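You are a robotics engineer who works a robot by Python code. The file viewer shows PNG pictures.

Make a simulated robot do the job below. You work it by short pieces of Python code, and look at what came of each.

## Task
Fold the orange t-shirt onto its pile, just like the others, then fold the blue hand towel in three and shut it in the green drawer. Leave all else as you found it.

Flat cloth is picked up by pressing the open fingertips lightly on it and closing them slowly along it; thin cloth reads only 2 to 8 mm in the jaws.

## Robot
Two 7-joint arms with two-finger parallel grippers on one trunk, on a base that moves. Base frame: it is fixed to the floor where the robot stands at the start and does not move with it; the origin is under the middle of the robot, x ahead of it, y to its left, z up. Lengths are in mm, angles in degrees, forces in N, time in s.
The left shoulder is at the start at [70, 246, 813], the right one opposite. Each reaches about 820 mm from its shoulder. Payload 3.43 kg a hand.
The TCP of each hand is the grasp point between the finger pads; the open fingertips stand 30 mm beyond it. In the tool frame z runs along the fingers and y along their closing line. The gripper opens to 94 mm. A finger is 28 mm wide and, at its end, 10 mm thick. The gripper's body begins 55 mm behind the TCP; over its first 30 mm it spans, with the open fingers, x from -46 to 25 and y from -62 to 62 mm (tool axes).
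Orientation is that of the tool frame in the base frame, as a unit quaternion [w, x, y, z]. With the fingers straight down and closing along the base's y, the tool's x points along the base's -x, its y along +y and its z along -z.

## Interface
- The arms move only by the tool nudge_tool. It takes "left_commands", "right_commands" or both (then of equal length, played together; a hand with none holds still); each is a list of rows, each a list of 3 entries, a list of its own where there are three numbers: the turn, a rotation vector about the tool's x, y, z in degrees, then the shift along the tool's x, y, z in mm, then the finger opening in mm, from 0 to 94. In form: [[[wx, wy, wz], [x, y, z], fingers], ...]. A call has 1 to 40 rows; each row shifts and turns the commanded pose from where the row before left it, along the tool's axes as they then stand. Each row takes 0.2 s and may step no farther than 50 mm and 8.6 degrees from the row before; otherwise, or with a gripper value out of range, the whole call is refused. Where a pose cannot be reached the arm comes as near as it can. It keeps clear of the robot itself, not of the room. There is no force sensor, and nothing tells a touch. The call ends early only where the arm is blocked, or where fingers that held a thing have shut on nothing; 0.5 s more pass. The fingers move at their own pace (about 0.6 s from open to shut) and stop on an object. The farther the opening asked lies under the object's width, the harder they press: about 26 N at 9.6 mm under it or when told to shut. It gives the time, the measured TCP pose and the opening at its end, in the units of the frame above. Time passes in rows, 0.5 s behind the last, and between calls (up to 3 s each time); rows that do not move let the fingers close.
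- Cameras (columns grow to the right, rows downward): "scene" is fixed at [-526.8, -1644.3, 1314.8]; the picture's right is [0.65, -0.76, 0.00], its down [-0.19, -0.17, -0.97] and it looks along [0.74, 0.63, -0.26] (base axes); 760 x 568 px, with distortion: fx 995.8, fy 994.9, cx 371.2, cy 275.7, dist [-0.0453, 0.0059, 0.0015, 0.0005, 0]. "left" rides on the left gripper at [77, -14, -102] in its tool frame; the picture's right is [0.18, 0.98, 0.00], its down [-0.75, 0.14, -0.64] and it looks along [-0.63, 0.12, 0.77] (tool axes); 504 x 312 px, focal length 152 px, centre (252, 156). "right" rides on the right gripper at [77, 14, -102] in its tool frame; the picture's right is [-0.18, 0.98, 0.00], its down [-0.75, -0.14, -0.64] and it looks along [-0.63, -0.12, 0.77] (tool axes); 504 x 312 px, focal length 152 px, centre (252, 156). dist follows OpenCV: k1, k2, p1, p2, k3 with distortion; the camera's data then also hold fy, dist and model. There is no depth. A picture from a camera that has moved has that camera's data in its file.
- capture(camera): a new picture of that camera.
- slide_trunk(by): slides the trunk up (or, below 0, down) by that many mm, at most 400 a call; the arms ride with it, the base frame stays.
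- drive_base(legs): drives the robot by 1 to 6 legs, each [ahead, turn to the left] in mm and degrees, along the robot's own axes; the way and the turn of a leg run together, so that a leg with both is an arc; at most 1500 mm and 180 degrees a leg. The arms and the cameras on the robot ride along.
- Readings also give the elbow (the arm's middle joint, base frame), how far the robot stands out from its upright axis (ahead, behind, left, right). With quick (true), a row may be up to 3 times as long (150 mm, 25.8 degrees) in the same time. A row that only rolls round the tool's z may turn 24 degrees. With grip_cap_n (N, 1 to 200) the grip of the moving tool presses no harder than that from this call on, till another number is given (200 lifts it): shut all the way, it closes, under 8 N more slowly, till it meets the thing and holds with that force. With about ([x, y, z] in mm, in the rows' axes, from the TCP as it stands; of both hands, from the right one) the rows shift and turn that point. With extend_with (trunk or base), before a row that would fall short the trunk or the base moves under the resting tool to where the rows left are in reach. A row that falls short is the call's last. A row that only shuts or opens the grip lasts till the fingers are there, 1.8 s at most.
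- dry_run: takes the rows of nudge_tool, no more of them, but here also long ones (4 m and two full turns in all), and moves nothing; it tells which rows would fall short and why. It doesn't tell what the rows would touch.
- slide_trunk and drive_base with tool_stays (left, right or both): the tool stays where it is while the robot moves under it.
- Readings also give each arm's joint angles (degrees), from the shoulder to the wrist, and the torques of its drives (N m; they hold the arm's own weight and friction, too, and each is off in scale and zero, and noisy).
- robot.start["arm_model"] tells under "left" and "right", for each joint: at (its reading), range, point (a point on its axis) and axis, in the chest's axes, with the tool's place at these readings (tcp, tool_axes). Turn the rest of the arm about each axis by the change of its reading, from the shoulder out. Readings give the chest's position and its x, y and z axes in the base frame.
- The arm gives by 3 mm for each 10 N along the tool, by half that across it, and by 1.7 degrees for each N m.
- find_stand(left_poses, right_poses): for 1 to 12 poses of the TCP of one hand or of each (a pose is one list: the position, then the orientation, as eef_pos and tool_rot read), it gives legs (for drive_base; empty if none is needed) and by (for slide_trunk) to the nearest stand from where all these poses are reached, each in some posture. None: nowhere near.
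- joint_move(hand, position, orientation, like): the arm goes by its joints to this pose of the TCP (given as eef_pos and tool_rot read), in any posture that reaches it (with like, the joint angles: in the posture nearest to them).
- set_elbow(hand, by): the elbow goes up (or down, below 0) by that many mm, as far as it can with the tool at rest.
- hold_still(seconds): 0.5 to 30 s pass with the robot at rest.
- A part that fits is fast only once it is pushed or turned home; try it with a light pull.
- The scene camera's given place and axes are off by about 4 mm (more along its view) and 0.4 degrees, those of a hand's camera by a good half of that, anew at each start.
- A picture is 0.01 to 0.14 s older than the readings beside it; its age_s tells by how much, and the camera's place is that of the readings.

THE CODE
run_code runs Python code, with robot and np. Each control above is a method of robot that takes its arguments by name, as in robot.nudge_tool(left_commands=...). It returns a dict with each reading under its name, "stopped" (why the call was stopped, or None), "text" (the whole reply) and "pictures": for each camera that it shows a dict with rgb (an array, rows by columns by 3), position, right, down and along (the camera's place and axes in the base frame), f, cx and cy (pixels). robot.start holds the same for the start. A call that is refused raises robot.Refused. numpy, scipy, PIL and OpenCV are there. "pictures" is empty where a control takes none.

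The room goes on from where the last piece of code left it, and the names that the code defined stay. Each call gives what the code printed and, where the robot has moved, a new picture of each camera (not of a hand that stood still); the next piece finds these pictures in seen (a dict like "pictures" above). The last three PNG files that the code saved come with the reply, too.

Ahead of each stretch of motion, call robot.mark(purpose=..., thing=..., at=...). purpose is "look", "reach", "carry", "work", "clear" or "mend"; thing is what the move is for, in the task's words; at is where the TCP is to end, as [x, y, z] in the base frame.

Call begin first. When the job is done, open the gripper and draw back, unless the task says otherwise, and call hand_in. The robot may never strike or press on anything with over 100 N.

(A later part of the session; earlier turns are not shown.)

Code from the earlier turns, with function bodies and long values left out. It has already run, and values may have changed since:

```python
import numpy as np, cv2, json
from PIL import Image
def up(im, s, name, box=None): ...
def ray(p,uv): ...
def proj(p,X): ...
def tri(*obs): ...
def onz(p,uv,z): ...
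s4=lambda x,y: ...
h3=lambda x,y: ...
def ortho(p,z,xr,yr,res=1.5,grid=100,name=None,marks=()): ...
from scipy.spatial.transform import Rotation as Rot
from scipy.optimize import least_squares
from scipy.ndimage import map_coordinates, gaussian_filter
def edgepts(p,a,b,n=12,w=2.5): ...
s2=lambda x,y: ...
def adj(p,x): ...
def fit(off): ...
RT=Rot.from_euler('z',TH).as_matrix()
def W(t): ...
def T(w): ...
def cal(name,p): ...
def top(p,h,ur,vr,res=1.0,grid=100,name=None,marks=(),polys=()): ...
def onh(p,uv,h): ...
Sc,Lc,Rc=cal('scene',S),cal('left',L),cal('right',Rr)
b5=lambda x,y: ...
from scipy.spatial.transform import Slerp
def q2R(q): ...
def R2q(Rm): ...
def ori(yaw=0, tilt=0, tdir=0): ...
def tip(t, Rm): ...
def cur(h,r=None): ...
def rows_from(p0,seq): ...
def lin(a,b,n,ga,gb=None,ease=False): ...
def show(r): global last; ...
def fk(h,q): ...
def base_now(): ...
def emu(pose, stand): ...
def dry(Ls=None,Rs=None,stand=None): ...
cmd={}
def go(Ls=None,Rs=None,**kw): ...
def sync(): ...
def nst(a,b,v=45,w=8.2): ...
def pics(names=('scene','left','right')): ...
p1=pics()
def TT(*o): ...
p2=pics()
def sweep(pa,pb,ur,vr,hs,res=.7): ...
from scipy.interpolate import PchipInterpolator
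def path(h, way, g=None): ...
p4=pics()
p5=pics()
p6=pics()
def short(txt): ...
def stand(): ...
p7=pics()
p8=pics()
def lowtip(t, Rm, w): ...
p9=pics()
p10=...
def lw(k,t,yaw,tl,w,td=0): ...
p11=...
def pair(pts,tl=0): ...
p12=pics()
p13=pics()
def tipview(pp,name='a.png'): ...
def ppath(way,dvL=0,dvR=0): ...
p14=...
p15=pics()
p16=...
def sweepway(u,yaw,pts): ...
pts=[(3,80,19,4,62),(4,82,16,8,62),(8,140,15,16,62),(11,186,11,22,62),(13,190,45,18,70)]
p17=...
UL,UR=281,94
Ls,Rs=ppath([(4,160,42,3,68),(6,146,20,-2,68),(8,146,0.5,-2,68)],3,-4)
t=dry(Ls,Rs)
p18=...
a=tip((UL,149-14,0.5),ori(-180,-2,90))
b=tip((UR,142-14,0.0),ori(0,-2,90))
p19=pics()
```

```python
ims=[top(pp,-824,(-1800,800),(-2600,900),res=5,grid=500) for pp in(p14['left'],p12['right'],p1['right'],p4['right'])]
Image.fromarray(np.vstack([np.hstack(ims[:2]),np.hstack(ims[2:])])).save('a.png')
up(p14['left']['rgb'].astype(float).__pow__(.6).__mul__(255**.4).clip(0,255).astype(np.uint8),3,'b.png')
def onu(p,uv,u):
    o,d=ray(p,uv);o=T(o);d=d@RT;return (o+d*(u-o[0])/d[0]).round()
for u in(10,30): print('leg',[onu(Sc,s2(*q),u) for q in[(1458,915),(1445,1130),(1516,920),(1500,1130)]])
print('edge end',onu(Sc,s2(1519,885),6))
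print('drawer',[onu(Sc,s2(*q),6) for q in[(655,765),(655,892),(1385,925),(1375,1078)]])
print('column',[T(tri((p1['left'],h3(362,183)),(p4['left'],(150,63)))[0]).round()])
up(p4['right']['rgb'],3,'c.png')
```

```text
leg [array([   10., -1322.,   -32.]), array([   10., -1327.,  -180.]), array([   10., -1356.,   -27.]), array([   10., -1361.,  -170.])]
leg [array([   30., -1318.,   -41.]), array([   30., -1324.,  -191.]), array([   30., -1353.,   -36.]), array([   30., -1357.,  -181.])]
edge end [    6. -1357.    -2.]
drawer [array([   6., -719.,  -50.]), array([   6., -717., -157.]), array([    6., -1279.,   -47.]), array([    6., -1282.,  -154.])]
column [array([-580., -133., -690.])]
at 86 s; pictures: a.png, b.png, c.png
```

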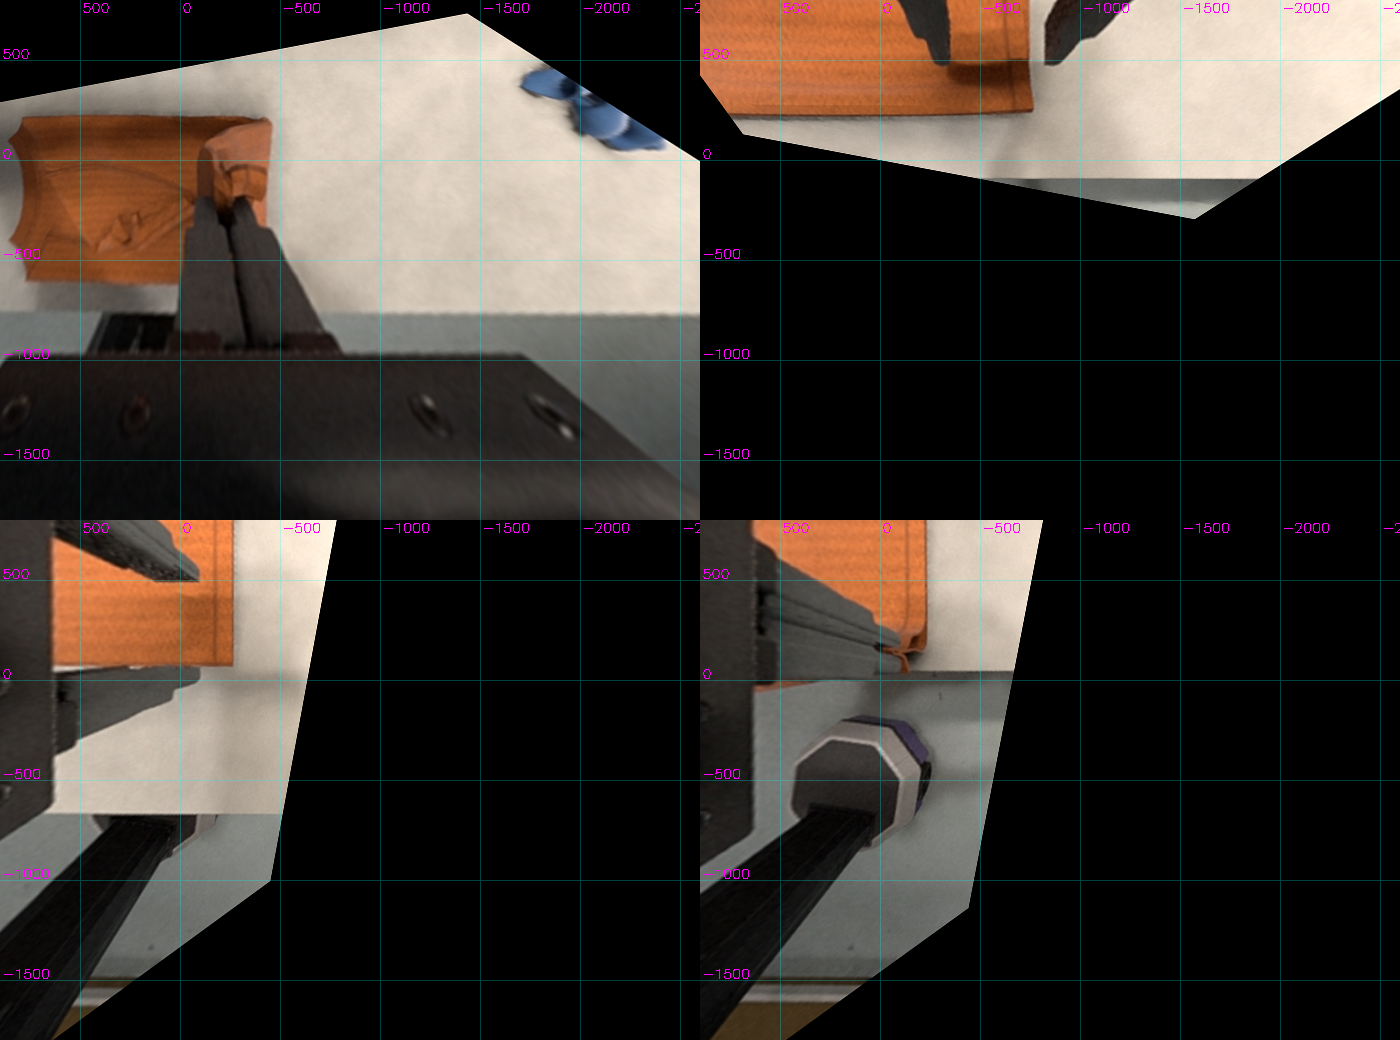

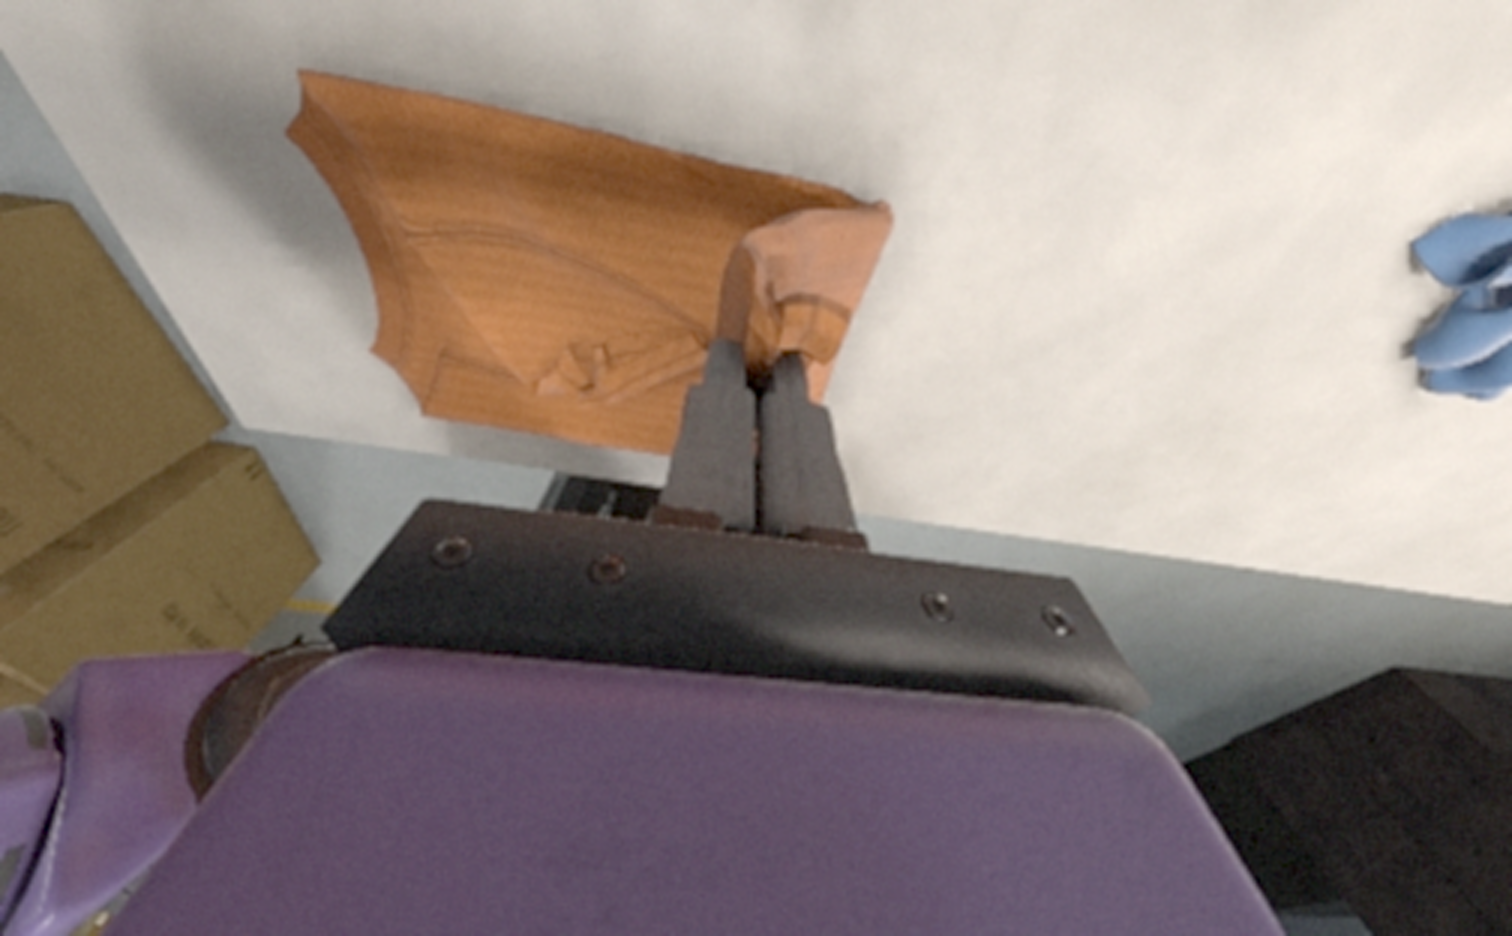

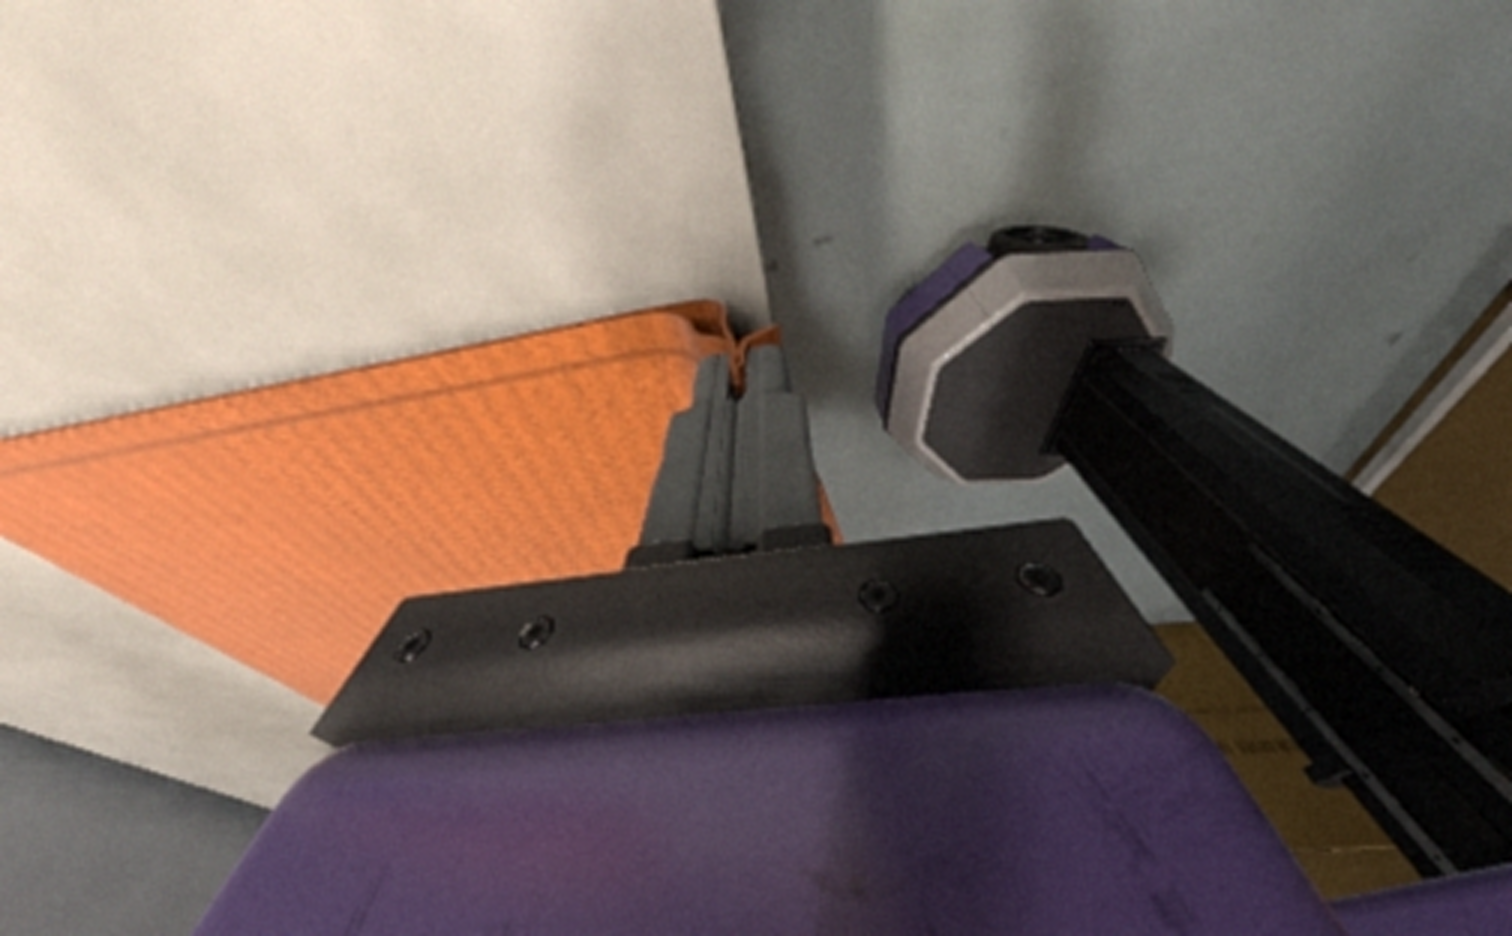

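```python
ims=[cv2.resize(pp['rgb'][b[1]:b[3],b[0]:b[2]].copy(),None,fx=5,fy=5,interpolation=cv2.INTER_CUBIC) for pp,b in((Rc,(0,180,150,312)),(p15['right'],(0,150,150,282)))]
Image.fromarray(np.hstack(ims)).save('a.png')
top(Rc,0,(0,1400),(-3200,-1000),res=2,grid=200,name='b.png')
print(onh(p14['left'],h3(1395,668),-824),onh(p14['left'],h3(1185,765),-824),T(p14['left']['position']))
ims=[(255*(pp['rgb'][180:312,350:504]/255.)**.5).astype(np.uint8) for pp in(p12['left'],p14['left'],p16['left'])]
Image.fromarray(cv2.resize(np.hstack(ims),None,fx=3,fy=3,interpolation=cv2.INTER_CUBIC)).save('c.png')
```

```text
[-1360. -3930.  -824.] [-2872. -3983.  -824.] [356.20549089 -96.72037739 364.27959687]
at 86 s; pictures: a.png, b.png, c.png
```

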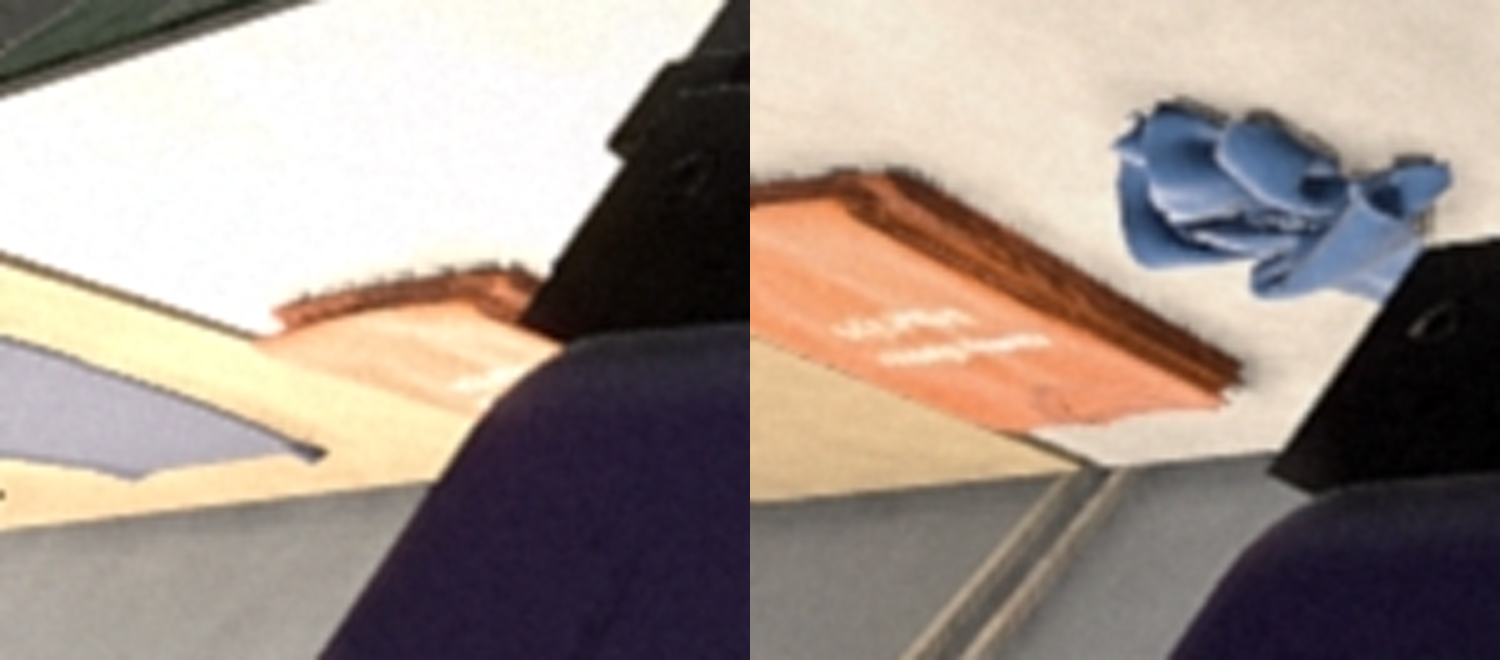

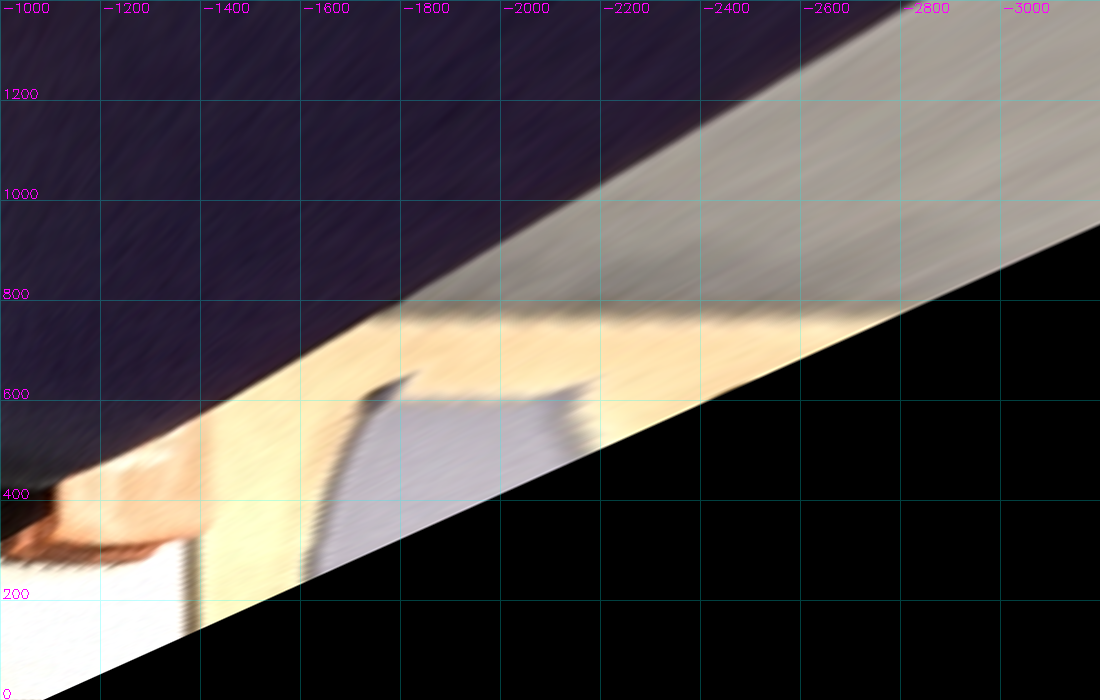

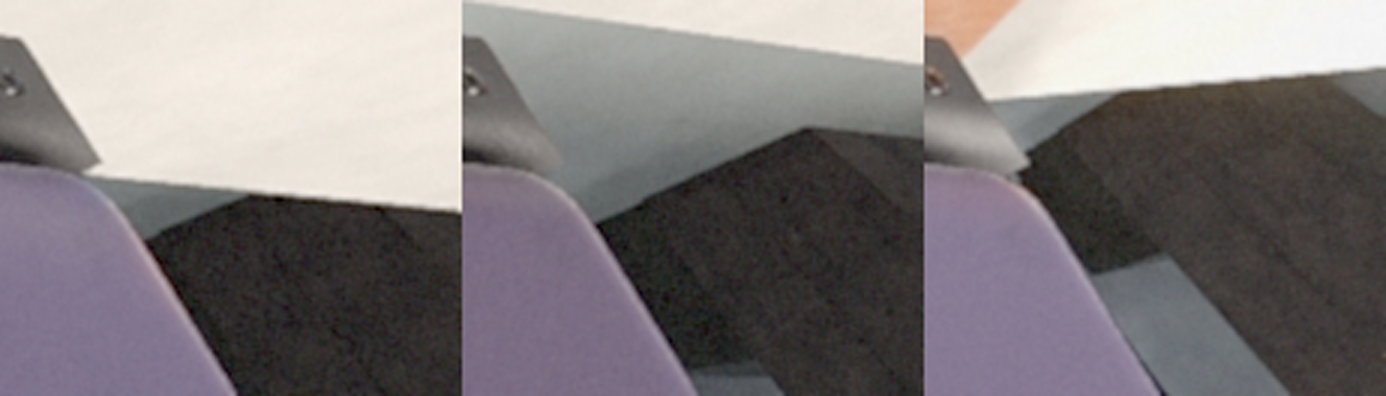

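```python
def carry(way,half=93.5):
    # way: (row, centre(u,v,h), angle of right->left line from +u, forward tilt[, grip])
    out=[]
    for h,sg,y0 in(('left',1,-180),('right',-1,0)):
        pL=T(cmd['left'][0]+30*cmd['left'][1][:,2]);pR=T(cmd['right'][0]+30*cmd['right'][1][:,2])
        c0=(pL+pR)/2;a0=np.degrees(np.arctan2(*(pL-pR)[[1,0]]))
        ks=[0]+[w[0] for w in way]
        f=PchipInterpolator(ks,np.array([list(c0)+[a0]]+[list(w[1])+[w[2]] for w in way]))
        sl=Slerp(ks,Rot.from_matrix([cmd[h][1]]+[ori(y0+w[2],w[3],w[2]-90) for w in way]))
        gs=[cmd[h][2]]
        for w in way: gs.append(w[4] if len(w)>4 else gs[-1])
        s=[]
        for k in range(1,ks[-1]+1):
            x=f(k);a=np.radians(x[3]);s.append((*tip(x[:3]+sg*half*np.array([np.cos(a),np.sin(a),0]),sl(k).as_matrix()),float(np.interp(k,ks,gs))))
        out.append(s)
    return out
def chk(*Ss):
    for s,h in zip(Ss,('left','right')):
        if s is None: continue
        rw=rows_from(cmd[h][:2],s);print(h,'max step',round(max(np.linalg.norm(x[1]) for x in rw),1),round(max(np.linalg.norm(x[0]) for x in rw),1),end='; ')
    t=dry(*Ss);print(t);return t.startswith('every')
Ls,Rs=carry([(2,(187,122,30),2,0),(7,(192,45,175),3,0),(11,(205,-15,290),14,3),(18,(228,-38,380),66,8),(23,(238,-43,400),101,12)])
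if chk(Ls,Rs):
    robot.mark(purpose='carry',thing='orange t-shirt',at=list(map(float,Ls[-1][0])))
    r=go(Ls,Rs)
    p20=pics();up(p20['scene']['rgb'],4,'a.png',(0,20,300,300))
```

```text
left max step 36.8 7.5; right max step 38.8 7.5; every row is in reach
t 91.3 stopped None base [244.5, 1.7, 12.1] chest z 1101.6 out [460.0, 270.0, 390.0, 460.0]
left tip [220.1  49.1 400.4] grip 10.8 elbow [-41. 288. 544.] q [163.1, 18.1, 59.7, 88.6, 2.4, -112.2, 7.9] tq [9.94, 1.62, 2.64, -7.0, -0.18, -0.02, 0.31]
right tip [ 255.8 -134.8  400.3] grip 9.5 elbow [  97. -411.  447.] q [131.8, 36.5, 96.4, 92.5, -5.9, -143.7, 22.9] tq [10.94, -1.36, 6.18, -4.46, -0.38, -0.37, -0.11]
left err(table axes) [-0.1  0.4  0.5] deg [-0.1  0.1  0. ]
right err(table axes) [-0.  -0.   0.3] deg [-0.1 -0.  -0. ]
at 92 s; pictures: scene, right, left, a.png
```

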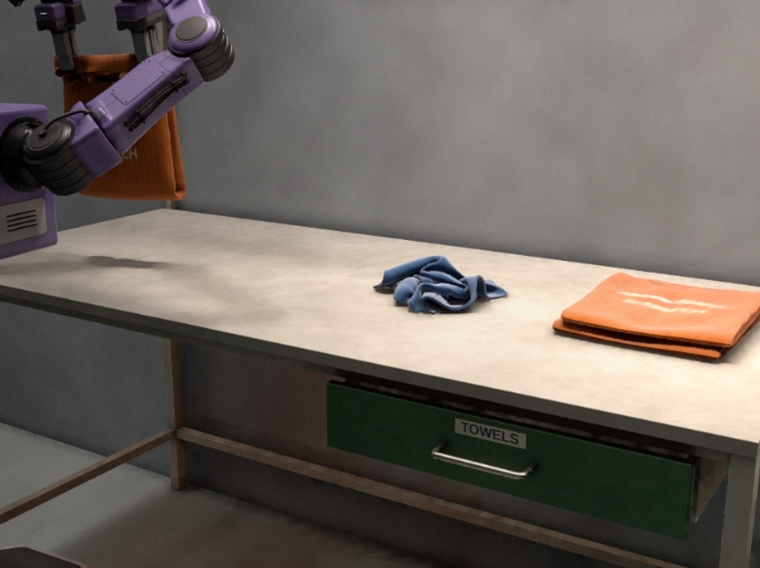

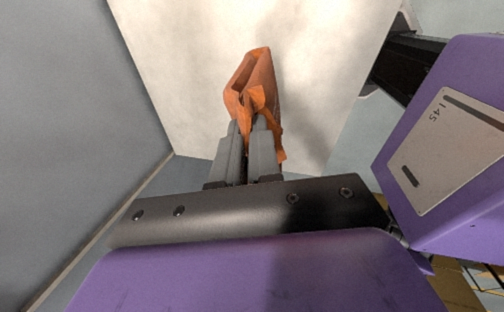

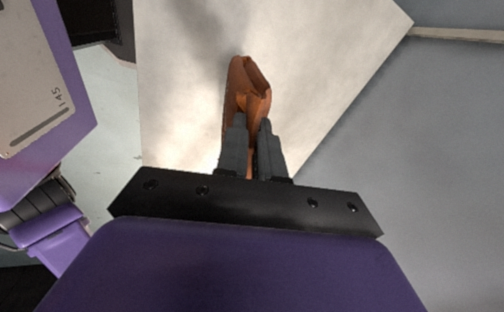

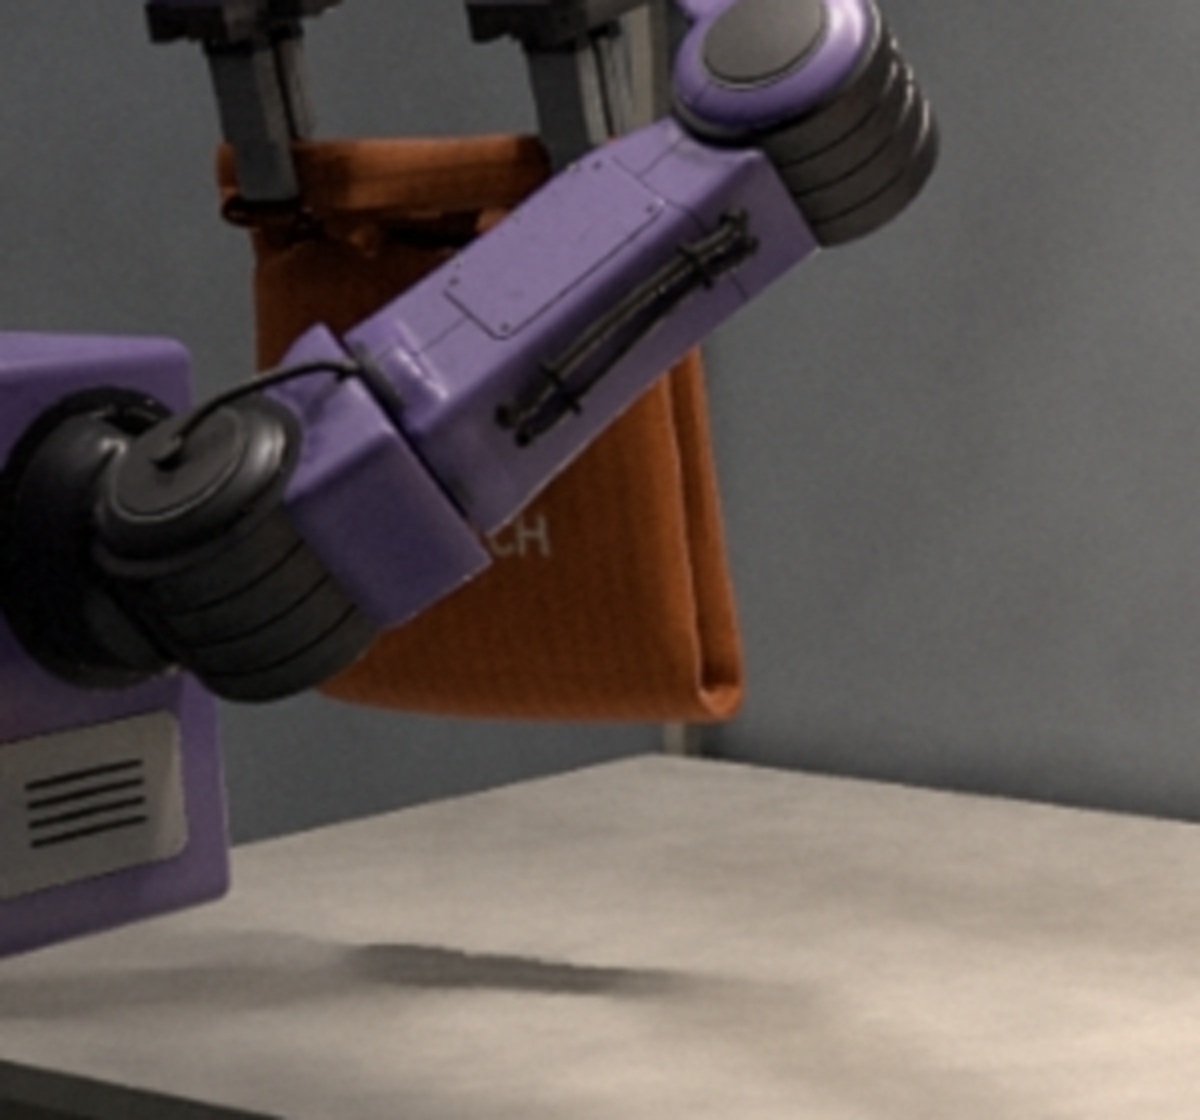

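```python
def sim(st,legs):
    u,v,h=st[:3]
    for d,t in legs:
        for i in range(50):
            h+=t/100;u+=d/50*np.cos(np.radians(h));v+=d/50*np.sin(np.radians(h));h+=t/100
    return np.round([u,v,h],1)
print(sim(stand(),[[0,-102],[900,0]]),sim(stand(),[[0,-102],[900,0],[215,91]]))
robot.mark(purpose='carry',thing='orange t-shirt',at=list(map(float,W((265,-1024,430)))))
r=robot.drive_base(legs=[[0,-102],[880,0]]);show(r);sync();print(stand())
cmd['left']=(*cmd['left'][:2],0);cmd['right']=(*cmd['right'][:2],0)
```

```text
[-314.2 -924.3  -98.2] [ -197.1 -1077.9    -7.2]
t 101.4 stopped None base [274.5, -861.5, -88.2] chest z 1101.6 out [460.0, 270.0, 390.0, 460.0]
left tip [ -270.  -1307.3   400.8] grip 10.5 elbow [   10. -1093.   545.] q [163.3, 17.9, 59.6, 88.6, 2.3, -112.2, 7.9] tq [9.82, 2.21, 2.69, -6.55, -0.27, 0.1, 0.07]
right tip [ -456.4 -1310.4   400.5] grip 9.2 elbow [ -701. -1107.   447.] q [131.9, 36.5, 96.3, 92.4, -5.9, -143.5, 22.8] tq [11.09, -0.28, 6.08, -4.34, -0.39, -0.16, 0.1]
(np.float64(-280.3), np.float64(-892.0), np.float64(-96.5), 1101.6)
at 102 s; pictures: scene, right, left
```

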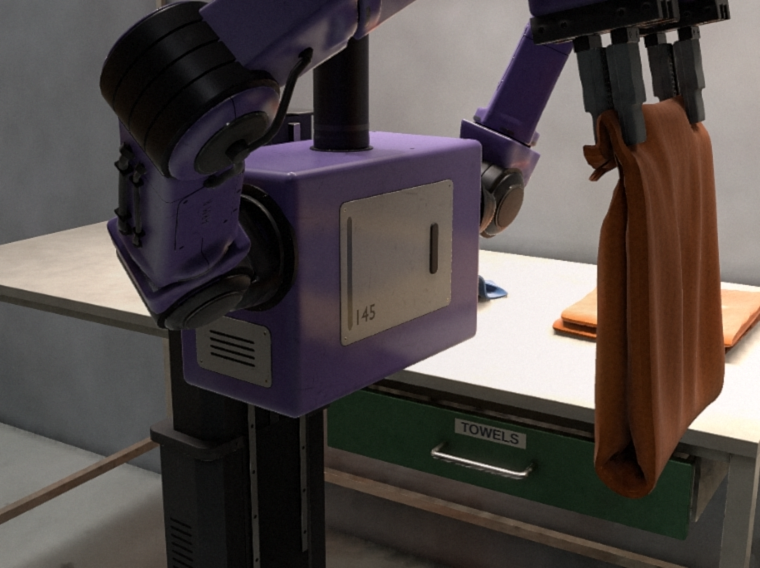

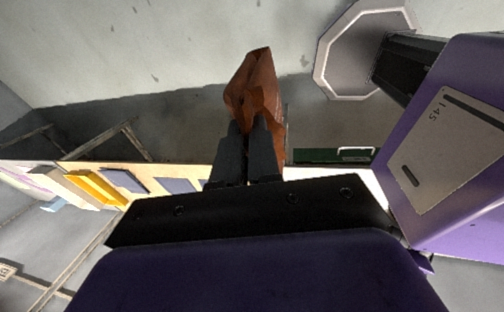

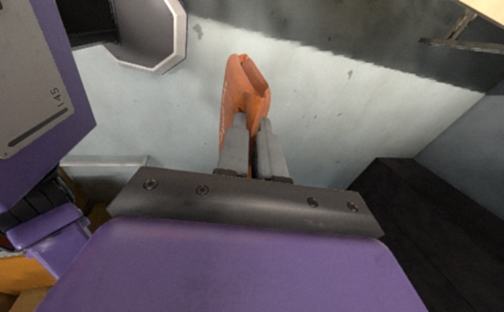

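```python
p21={k:cal(k,v) for k,v in seen.items()}
print('packet bottom',onu(p21['scene'],(640,498),-492),onu(p21['scene'],(600,470),-492),'chest corner',onu(p21['scene'],(297,416),-440))
print(sim(stand(),[[205,90],[15,0]]))
r=robot.drive_base(legs=[[210,91],[15,0]]);show(r);sync();print(stand())
p22=pics()
up(p22['left']['rgb'],3,'a.png');up(p22['right']['rgb'],3,'b.png')
```

```text
packet bottom [ -492. -1356.   141.] [ -492. -1323.   156.] chest corner [-440. -993.  111.]
[ -150.5 -1038.1    -6.5]
t 108.0 stopped None base [428.5, -991.6, 3.3] chest z 1101.6 out [460.0, 270.0, 390.0, 460.0]
left tip [  266.2 -1024.5   400.1] grip 10.3 elbow [  45. -749.  545.] q [163.4, 17.8, 59.5, 88.5, 2.4, -112.2, 7.9] tq [9.8, 1.75, 2.61, -6.75, -0.19, 0.1, 0.22]
right tip [  273.4 -1210.8   400. ] grip 8.9 elbow [   73. -1459.   447.] q [131.9, 36.5, 96.3, 92.4, -6.0, -143.3, 22.5] tq [11.29, -0.84, 5.97, -4.58, -0.19, -0.32, -0.06]
(np.float64(-146.6), np.float64(-1042.9), np.float64(-5.0), 1101.6)
at 109 s; pictures: scene, right, left, a.png, b.png
```

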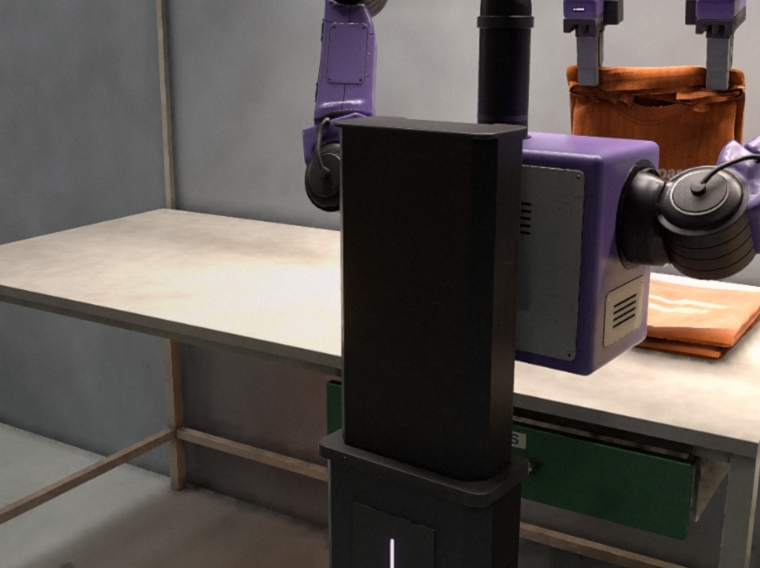

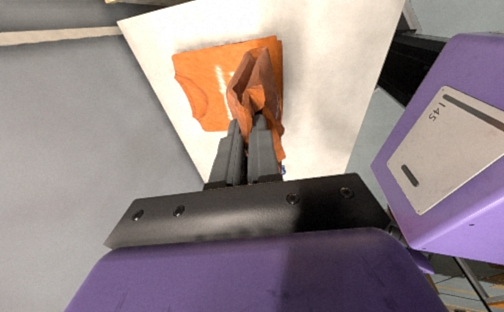

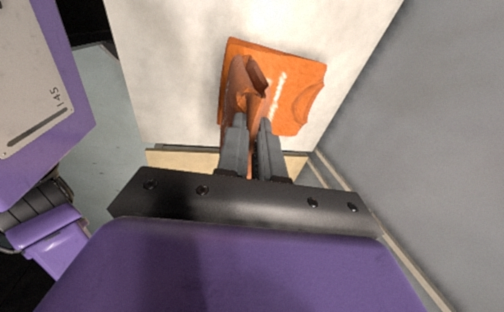

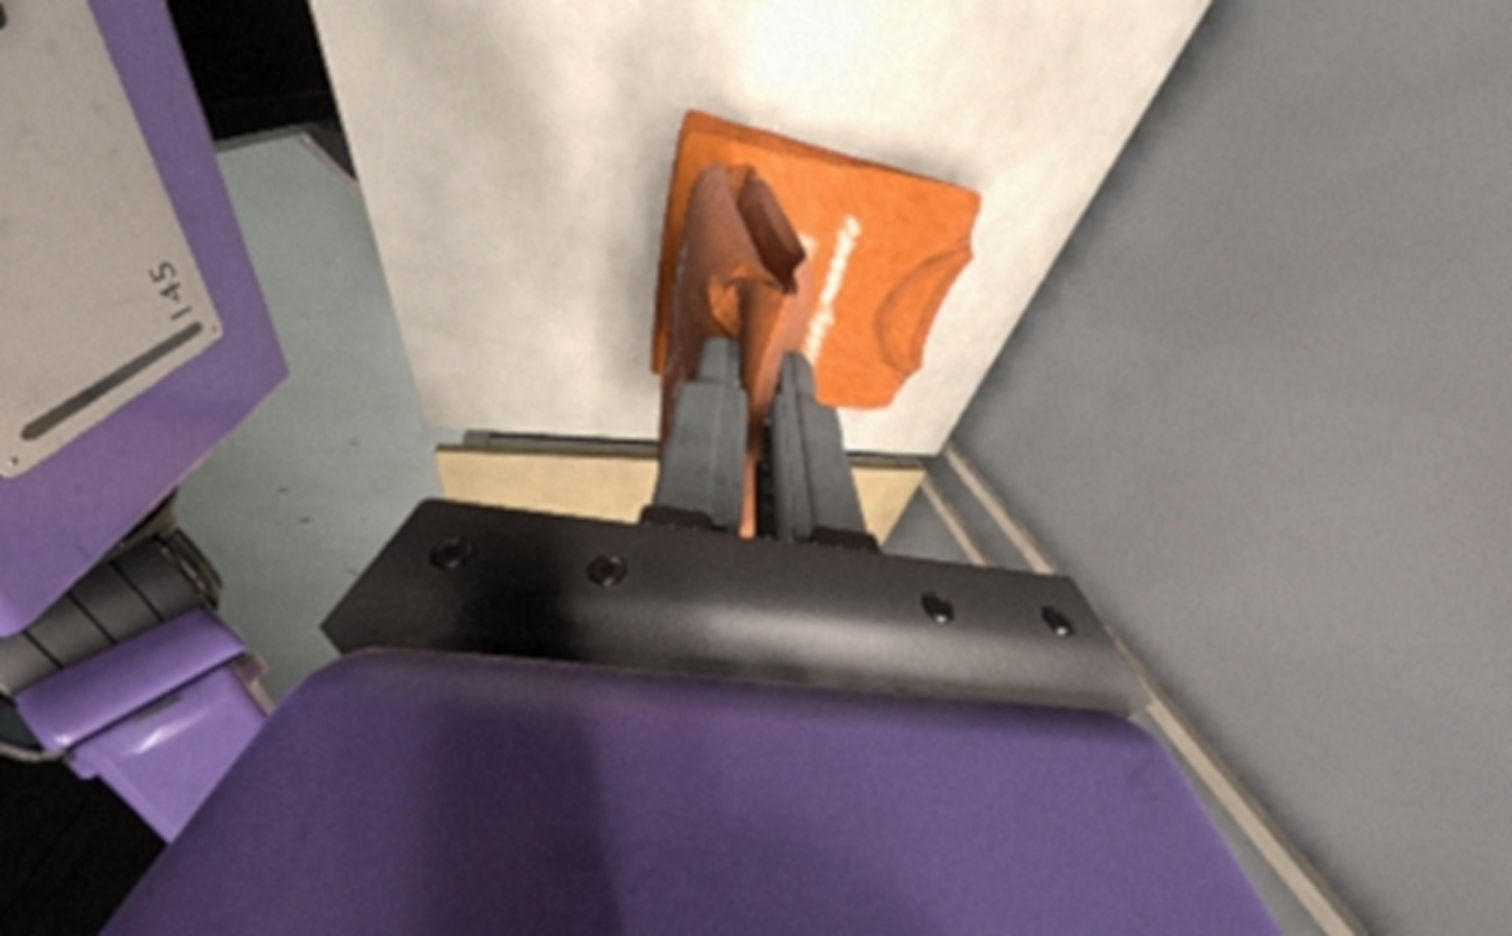

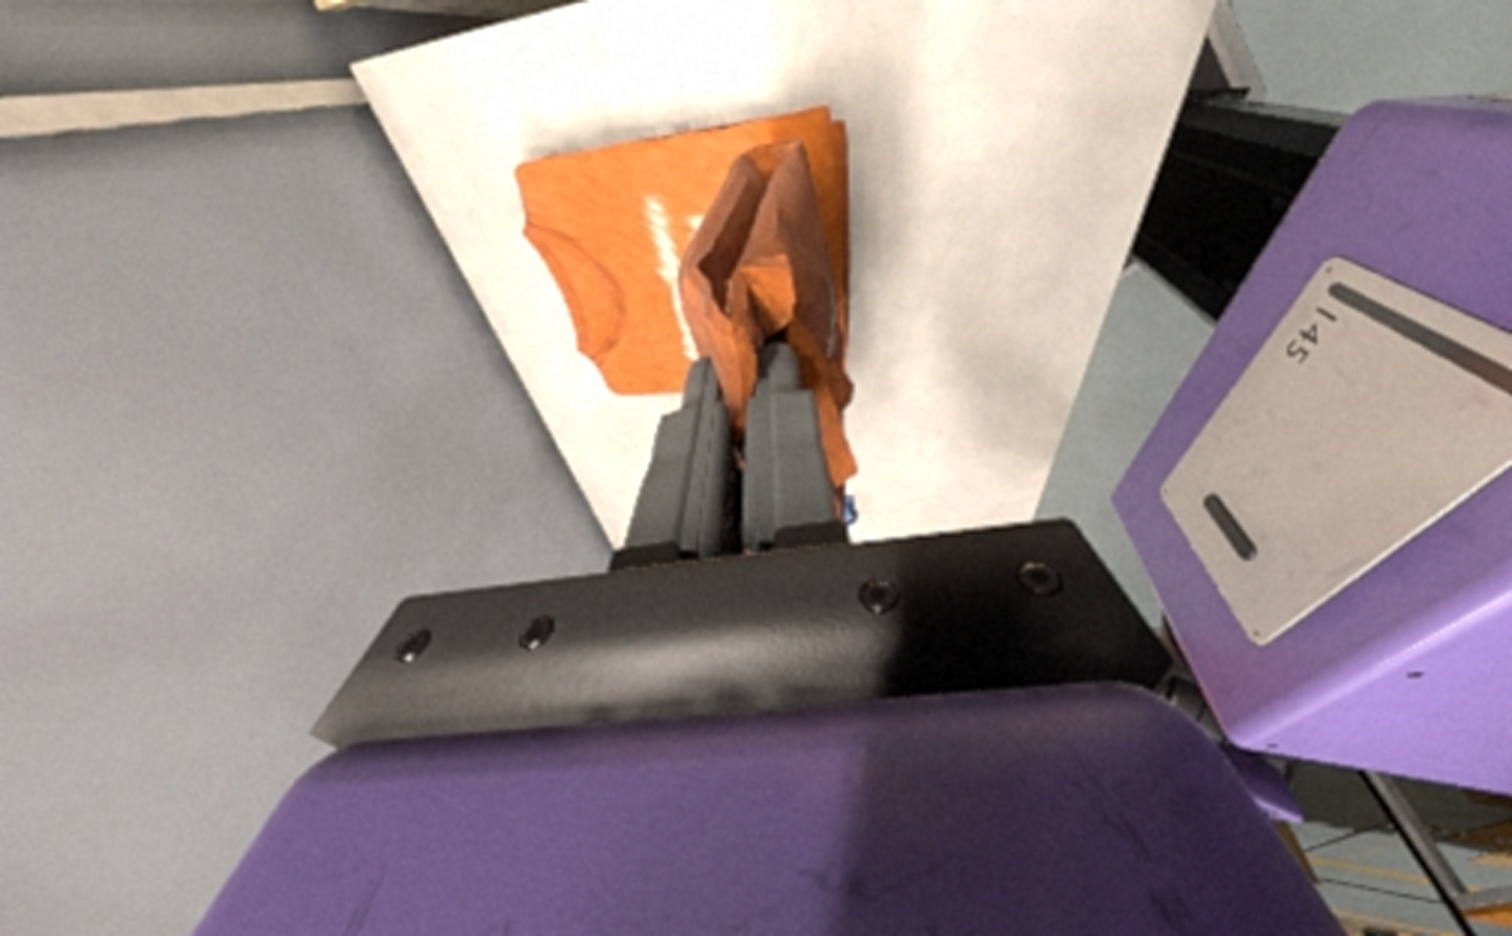

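```python
l,rr=p22['left'],p22['right']
for n,a_,b_ in[('far-left',(980,195),(612,390)),('far-right',(887,405),(516,165)),('neck L',(972,255),(578,351)),('neck R',(921,367),(523,230)),('collar low',(880,318),(622,300))]:
    print(n,TT((l,h3(*a_)),(rr,h3(*b_))))
print('NR top',TT((rr,h3(828,106)),(Sc,b5(1060,520))),'NL',TT((l,h3(690,112)),(Sc,b5(165,435))))
print('table',onh(l,h3(425,428),-2),onh(l,h3(943,452),-2),onh(rr,h3(352,64),-2))
A=top(l,42,(150,700),(-1350,-880),res=.65,grid=50);B=top(rr,42,(150,700),(-1350,-880),res=.65,grid=50)
Image.fromarray(np.hstack([A,B])).save('a.png')
for hh in(120,135):print('packet bottom',hh,[onh(l,h3(*q),hh) for q in[(712,165),(752,168)]],[onh(rr,h3(*q),hh) for q in[(800,142),(745,155)]])
```

```text
far-left (array([ 609.2, -977.8,    7.8]), [3.6, 3.6])
far-right (array([  617. , -1258.3,     6.3]), [2.1, 2.1])
neck L (array([  641.3, -1038.9,     2.2]), [4.0, 4.0])
neck R (array([  649.3, -1195. ,    -1.8]), [2.4, 2.4])
collar low (array([  525.2, -1118.4,    41.9]), [1.9, 1.9])
NR top (array([  281.4, -1260.8,    28.9]), [2.1, 2.1]) NL (array([ 278.6, -975.4,    9.4]), [1.6, 1.6])
table [    0. -1352.    -2.] [  773. -1346.    -2.] [  767. -1363.    -2.]
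packet bottom 120 [array([ 286., -997.,  120.]), array([ 317., -993.,  120.])] [array([  294., -1250.,   120.]), array([  337., -1247.,   120.])]
packet bottom 135 [array([ 284., -995.,  135.]), array([ 313., -991.,  135.])] [array([  292., -1251.,   135.]), array([  333., -1249.,   135.])]
at 109 s; pictures: a.png
```

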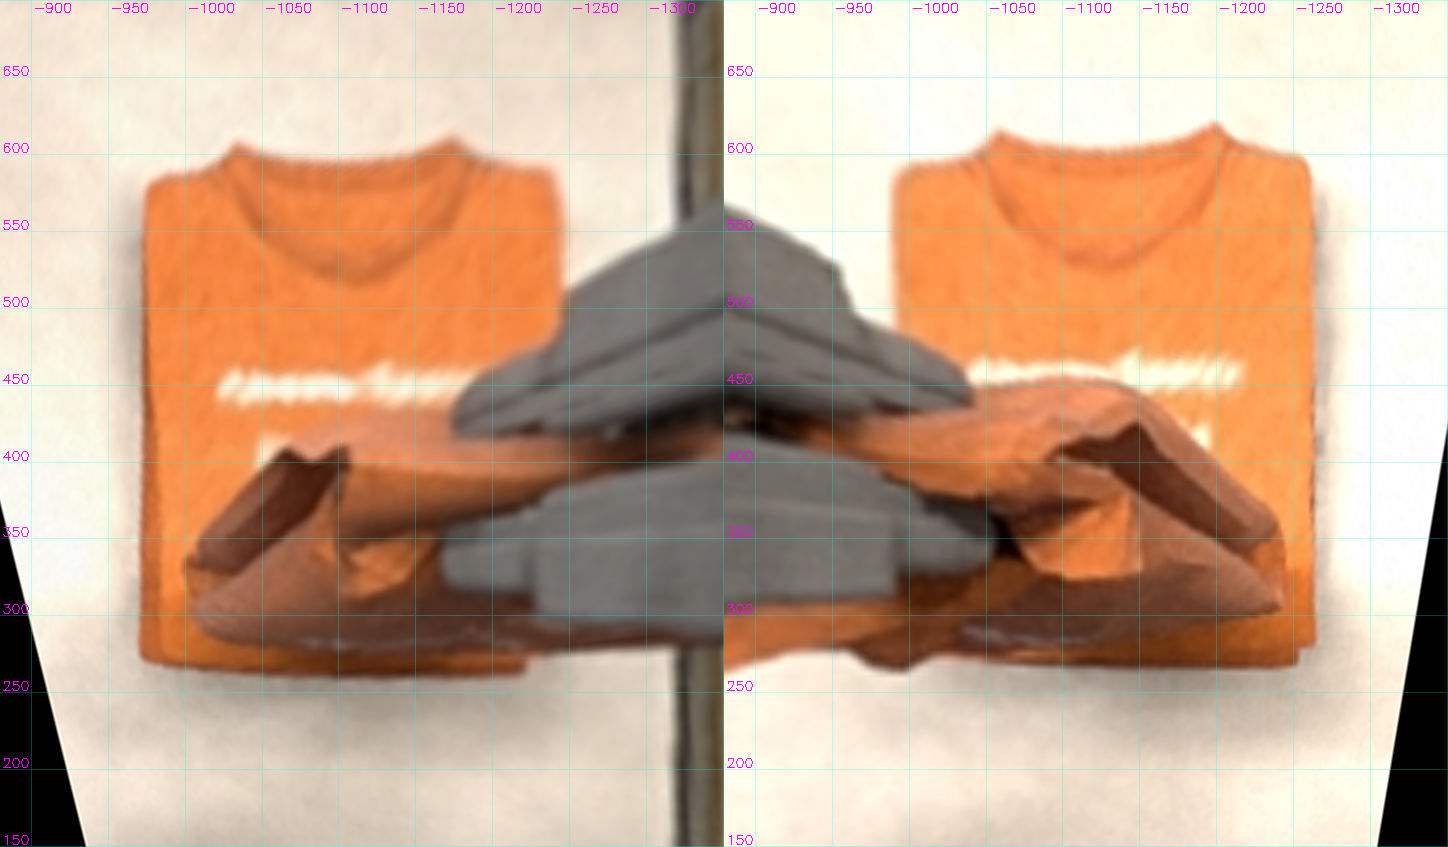

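```python
store=[{'left':Lc,'right':Rc,'scene':Sc},p1,p2,p4,p5,p6,p7,p8,p9,p10,p11,p12,p13,p14,p15,p16,p17,p18,p20,p21,p22]
HT=-2.5
def uncal_dirs(p,q): # pixel -> normalised camera coords
    return np.c_[(q[:,0]-p['cx'])/p['f'],(q[:,1]-p['cy'])/p['f']]
edges={'front':((5,335),(5,-1350),(1,0)),'back':((762,335),(762,-1350),(-1,0)),'left':((10,341),(755,341),(0,-1)),'right':((10,-1356),(755,-1356),(0,1))}
gm={}
for c in('left','right'):
    m=np.zeros((312,504),np.uint8)
    poly=[(20,312),(95,215),(95,160),(180,95),(325,95),(400,160),(400,220),(470,312)]
    cv2.fillPoly(m,[np.array(poly,np.int32)],1);gm[c]=m
def edge_obs(c,p):
    out=[];im=gaussian_filter(p['rgb'].astype(float),(.6,.6,0))
    for k,(A,B,inn) in edges.items():
        A=np.array(A,float);B=np.array(B,float);prev=None
        for f in np.linspace(0,1,200):
            X=np.r_[A+(B-A)*f,HT];q=proj(p,W(X))
            if not np.isfinite(q).all() or not(8<q[0]<496 and 8<q[1]<304) or gm[c][int(q[1]),int(q[0])]: continue
            if prev is not None and np.linalg.norm(q-prev)<14: continue
            t=proj(p,W(X+np.r_[(B-A)*.002,0]))-q;t/=np.linalg.norm(t);n=np.array([-t[1],t[0]])
            if (proj(p,W(X+np.r_[inn,0]))-q)@n<0:n=-n
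            ss=np.arange(-6,6.01,.1);qq=q+ss[:,None]*n
            pr=np.stack([map_coordinates(im[...,ch],[qq[:,1],qq[:,0]],order=1) for ch in range(3)],-1)
            ins=pr[-15:].mean(0)
            if ins.min()<120 or (ins.max()-ins.min())>.22*ins.max(): continue
            g=np.gradient(gaussian_filter(pr.sum(1),3));g[:25]=0;g[-25:]=0;i=g.argmax()
            if g[i]<3 or i<=26 or i>=len(ss)-27: continue
            out.append((k,q+ss[i]*n));prev=q
    return out
EO=[]
for pp in store:
    for c in('left','right'):
        if c in pp:
            e=edge_obs(c,pp[c])
            if e: EO.append((c,pp[c],np.array([list(edges).index(k) for k,_ in e]),np.array([q for _,q in e])))
print(len(EO),sum(len(e[2]) for e in EO))
def eres(x):
    r=[]
    for c,p,ks,q in EO:
        y=x[:7] if c=='left' else x[7:14]
        B=np.array([p['right'],p['down'],p['along']])
        d=np.c_[uncal_dirs(p,q)/(1+y[6]/100),np.ones(len(q))]@Rot.from_rotvec(np.radians(y[:3])).as_matrix().T@B@RT
        d/=np.linalg.norm(d,axis=1)[:,None];o=T(p['position']+B.T@y[3:6])
        a=np.radians(x[18]);eu=np.array([np.cos(a),np.sin(a),0]);ev=np.array([-np.sin(a),np.cos(a),0])
        A=np.array([eu*x[14],eu*x[15],ev*x[16],ev*x[17]])+[0,0,HT];tt=np.array([ev,ev,eu,eu])
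        n=np.cross(A-o,tt);n/=np.linalg.norm(n,axis=1)[:,None]
        r.append((d*n[ks]).sum(1)*152/.5)
    pri=np.array([.3,.3,.3,2,2,2,.5]*2)
    return np.r_[np.concatenate(r),x[:14]/pri]
x0=np.r_[np.zeros(14),5,762,341,-1356,0]
s=least_squares(eres,x0,loss='cauchy');print(np.median(abs(eres(x0))),np.median(abs(s.fun)));print(s.x[:14].reshape(2,7).round(2),s.x[14:].round(2))
xe=s.x
```

```text
38 408
1.172703039999565 0.19153968314792547
[[ 0.02 -0.03 -0.01  1.04  3.88  4.11  0.26]
 [-0.08 -0.05  0.18  3.21  1.76  5.87  0.12]] [    6.98   767.1    343.46 -1354.82    -0.14]
at 109 s; pictures: none, as the robot has not moved
```

```python
cal0=cal
def cal2(c,p):
    if c=='scene': return p
    y=xe[:7] if c=='left' else xe[7:14]
    B=np.array([p['right'],p['down'],p['along']]);B2=Rot.from_rotvec(np.radians(y[:3])).as_matrix().T@B
    q=dict(p);q['right'],q['down'],q['along']=B2;q['position']=p['position']+B.T@y[3:6];q['f']=p['f']*(1+y[6]/100);return q
def cal(c,p): return cal2(c,cal0(c,p))
ims=[]
for c in('left','right'):
    p,Rm=cur(c)
    im=cv2.resize(p1[c]['rgb'][95:165,195:315].copy(),None,fx=6,fy=6,interpolation=cv2.INTER_CUBIC)
    pts=np.array([p+Rm@[x,y,30] for x in(-14,14) for y in(-35.5,-25.5,25.5,35.5)])
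    for pp,col in((p22[c],(255,0,0)),(cal2(c,p22[c]),(0,255,0))):
        for q in proj(pp,pts): cv2.circle(im,(int((q[0]-195+.5)*6),int((q[1]-95+.5)*6)),3,col,-1)
    ims.append(im)
Image.fromarray(np.hstack(ims)).save('b.png')
l,rr=cal2('left',p22['left']),cal2('right',p22['right'])
for n,a_,b_ in[('far-left',(980,195),(612,390)),('far-right',(887,405),(516,165)),('neck L',(972,255),(578,351)),('neck R',(921,367),(523,230)),('collar low',(880,318),(622,300))]:
    print(n,TT((l,h3(*a_)),(rr,h3(*b_))))
A=top(l,32,(150,700),(-1350,-880),res=.65,grid=50);B=top(rr,32,(150,700),(-1350,-880),res=.65,grid=50)
Image.fromarray(np.hstack([A,B])).save('a.png')
```

```text
far-left (array([ 596.2, -982.7,   23.7]), [1.4, 1.4])
far-right (array([  603. , -1253.3,    22.2]), [0.4, 0.4])
neck L (array([  626.9, -1041.8,    18.2]), [1.6, 1.6])
neck R (array([  634.3, -1192.3,    14.2]), [0.1, 0.1])
collar low (array([  514.8, -1118.4,    56.8]), [0.4, 0.4])
at 109 s; pictures: b.png, a.png
```

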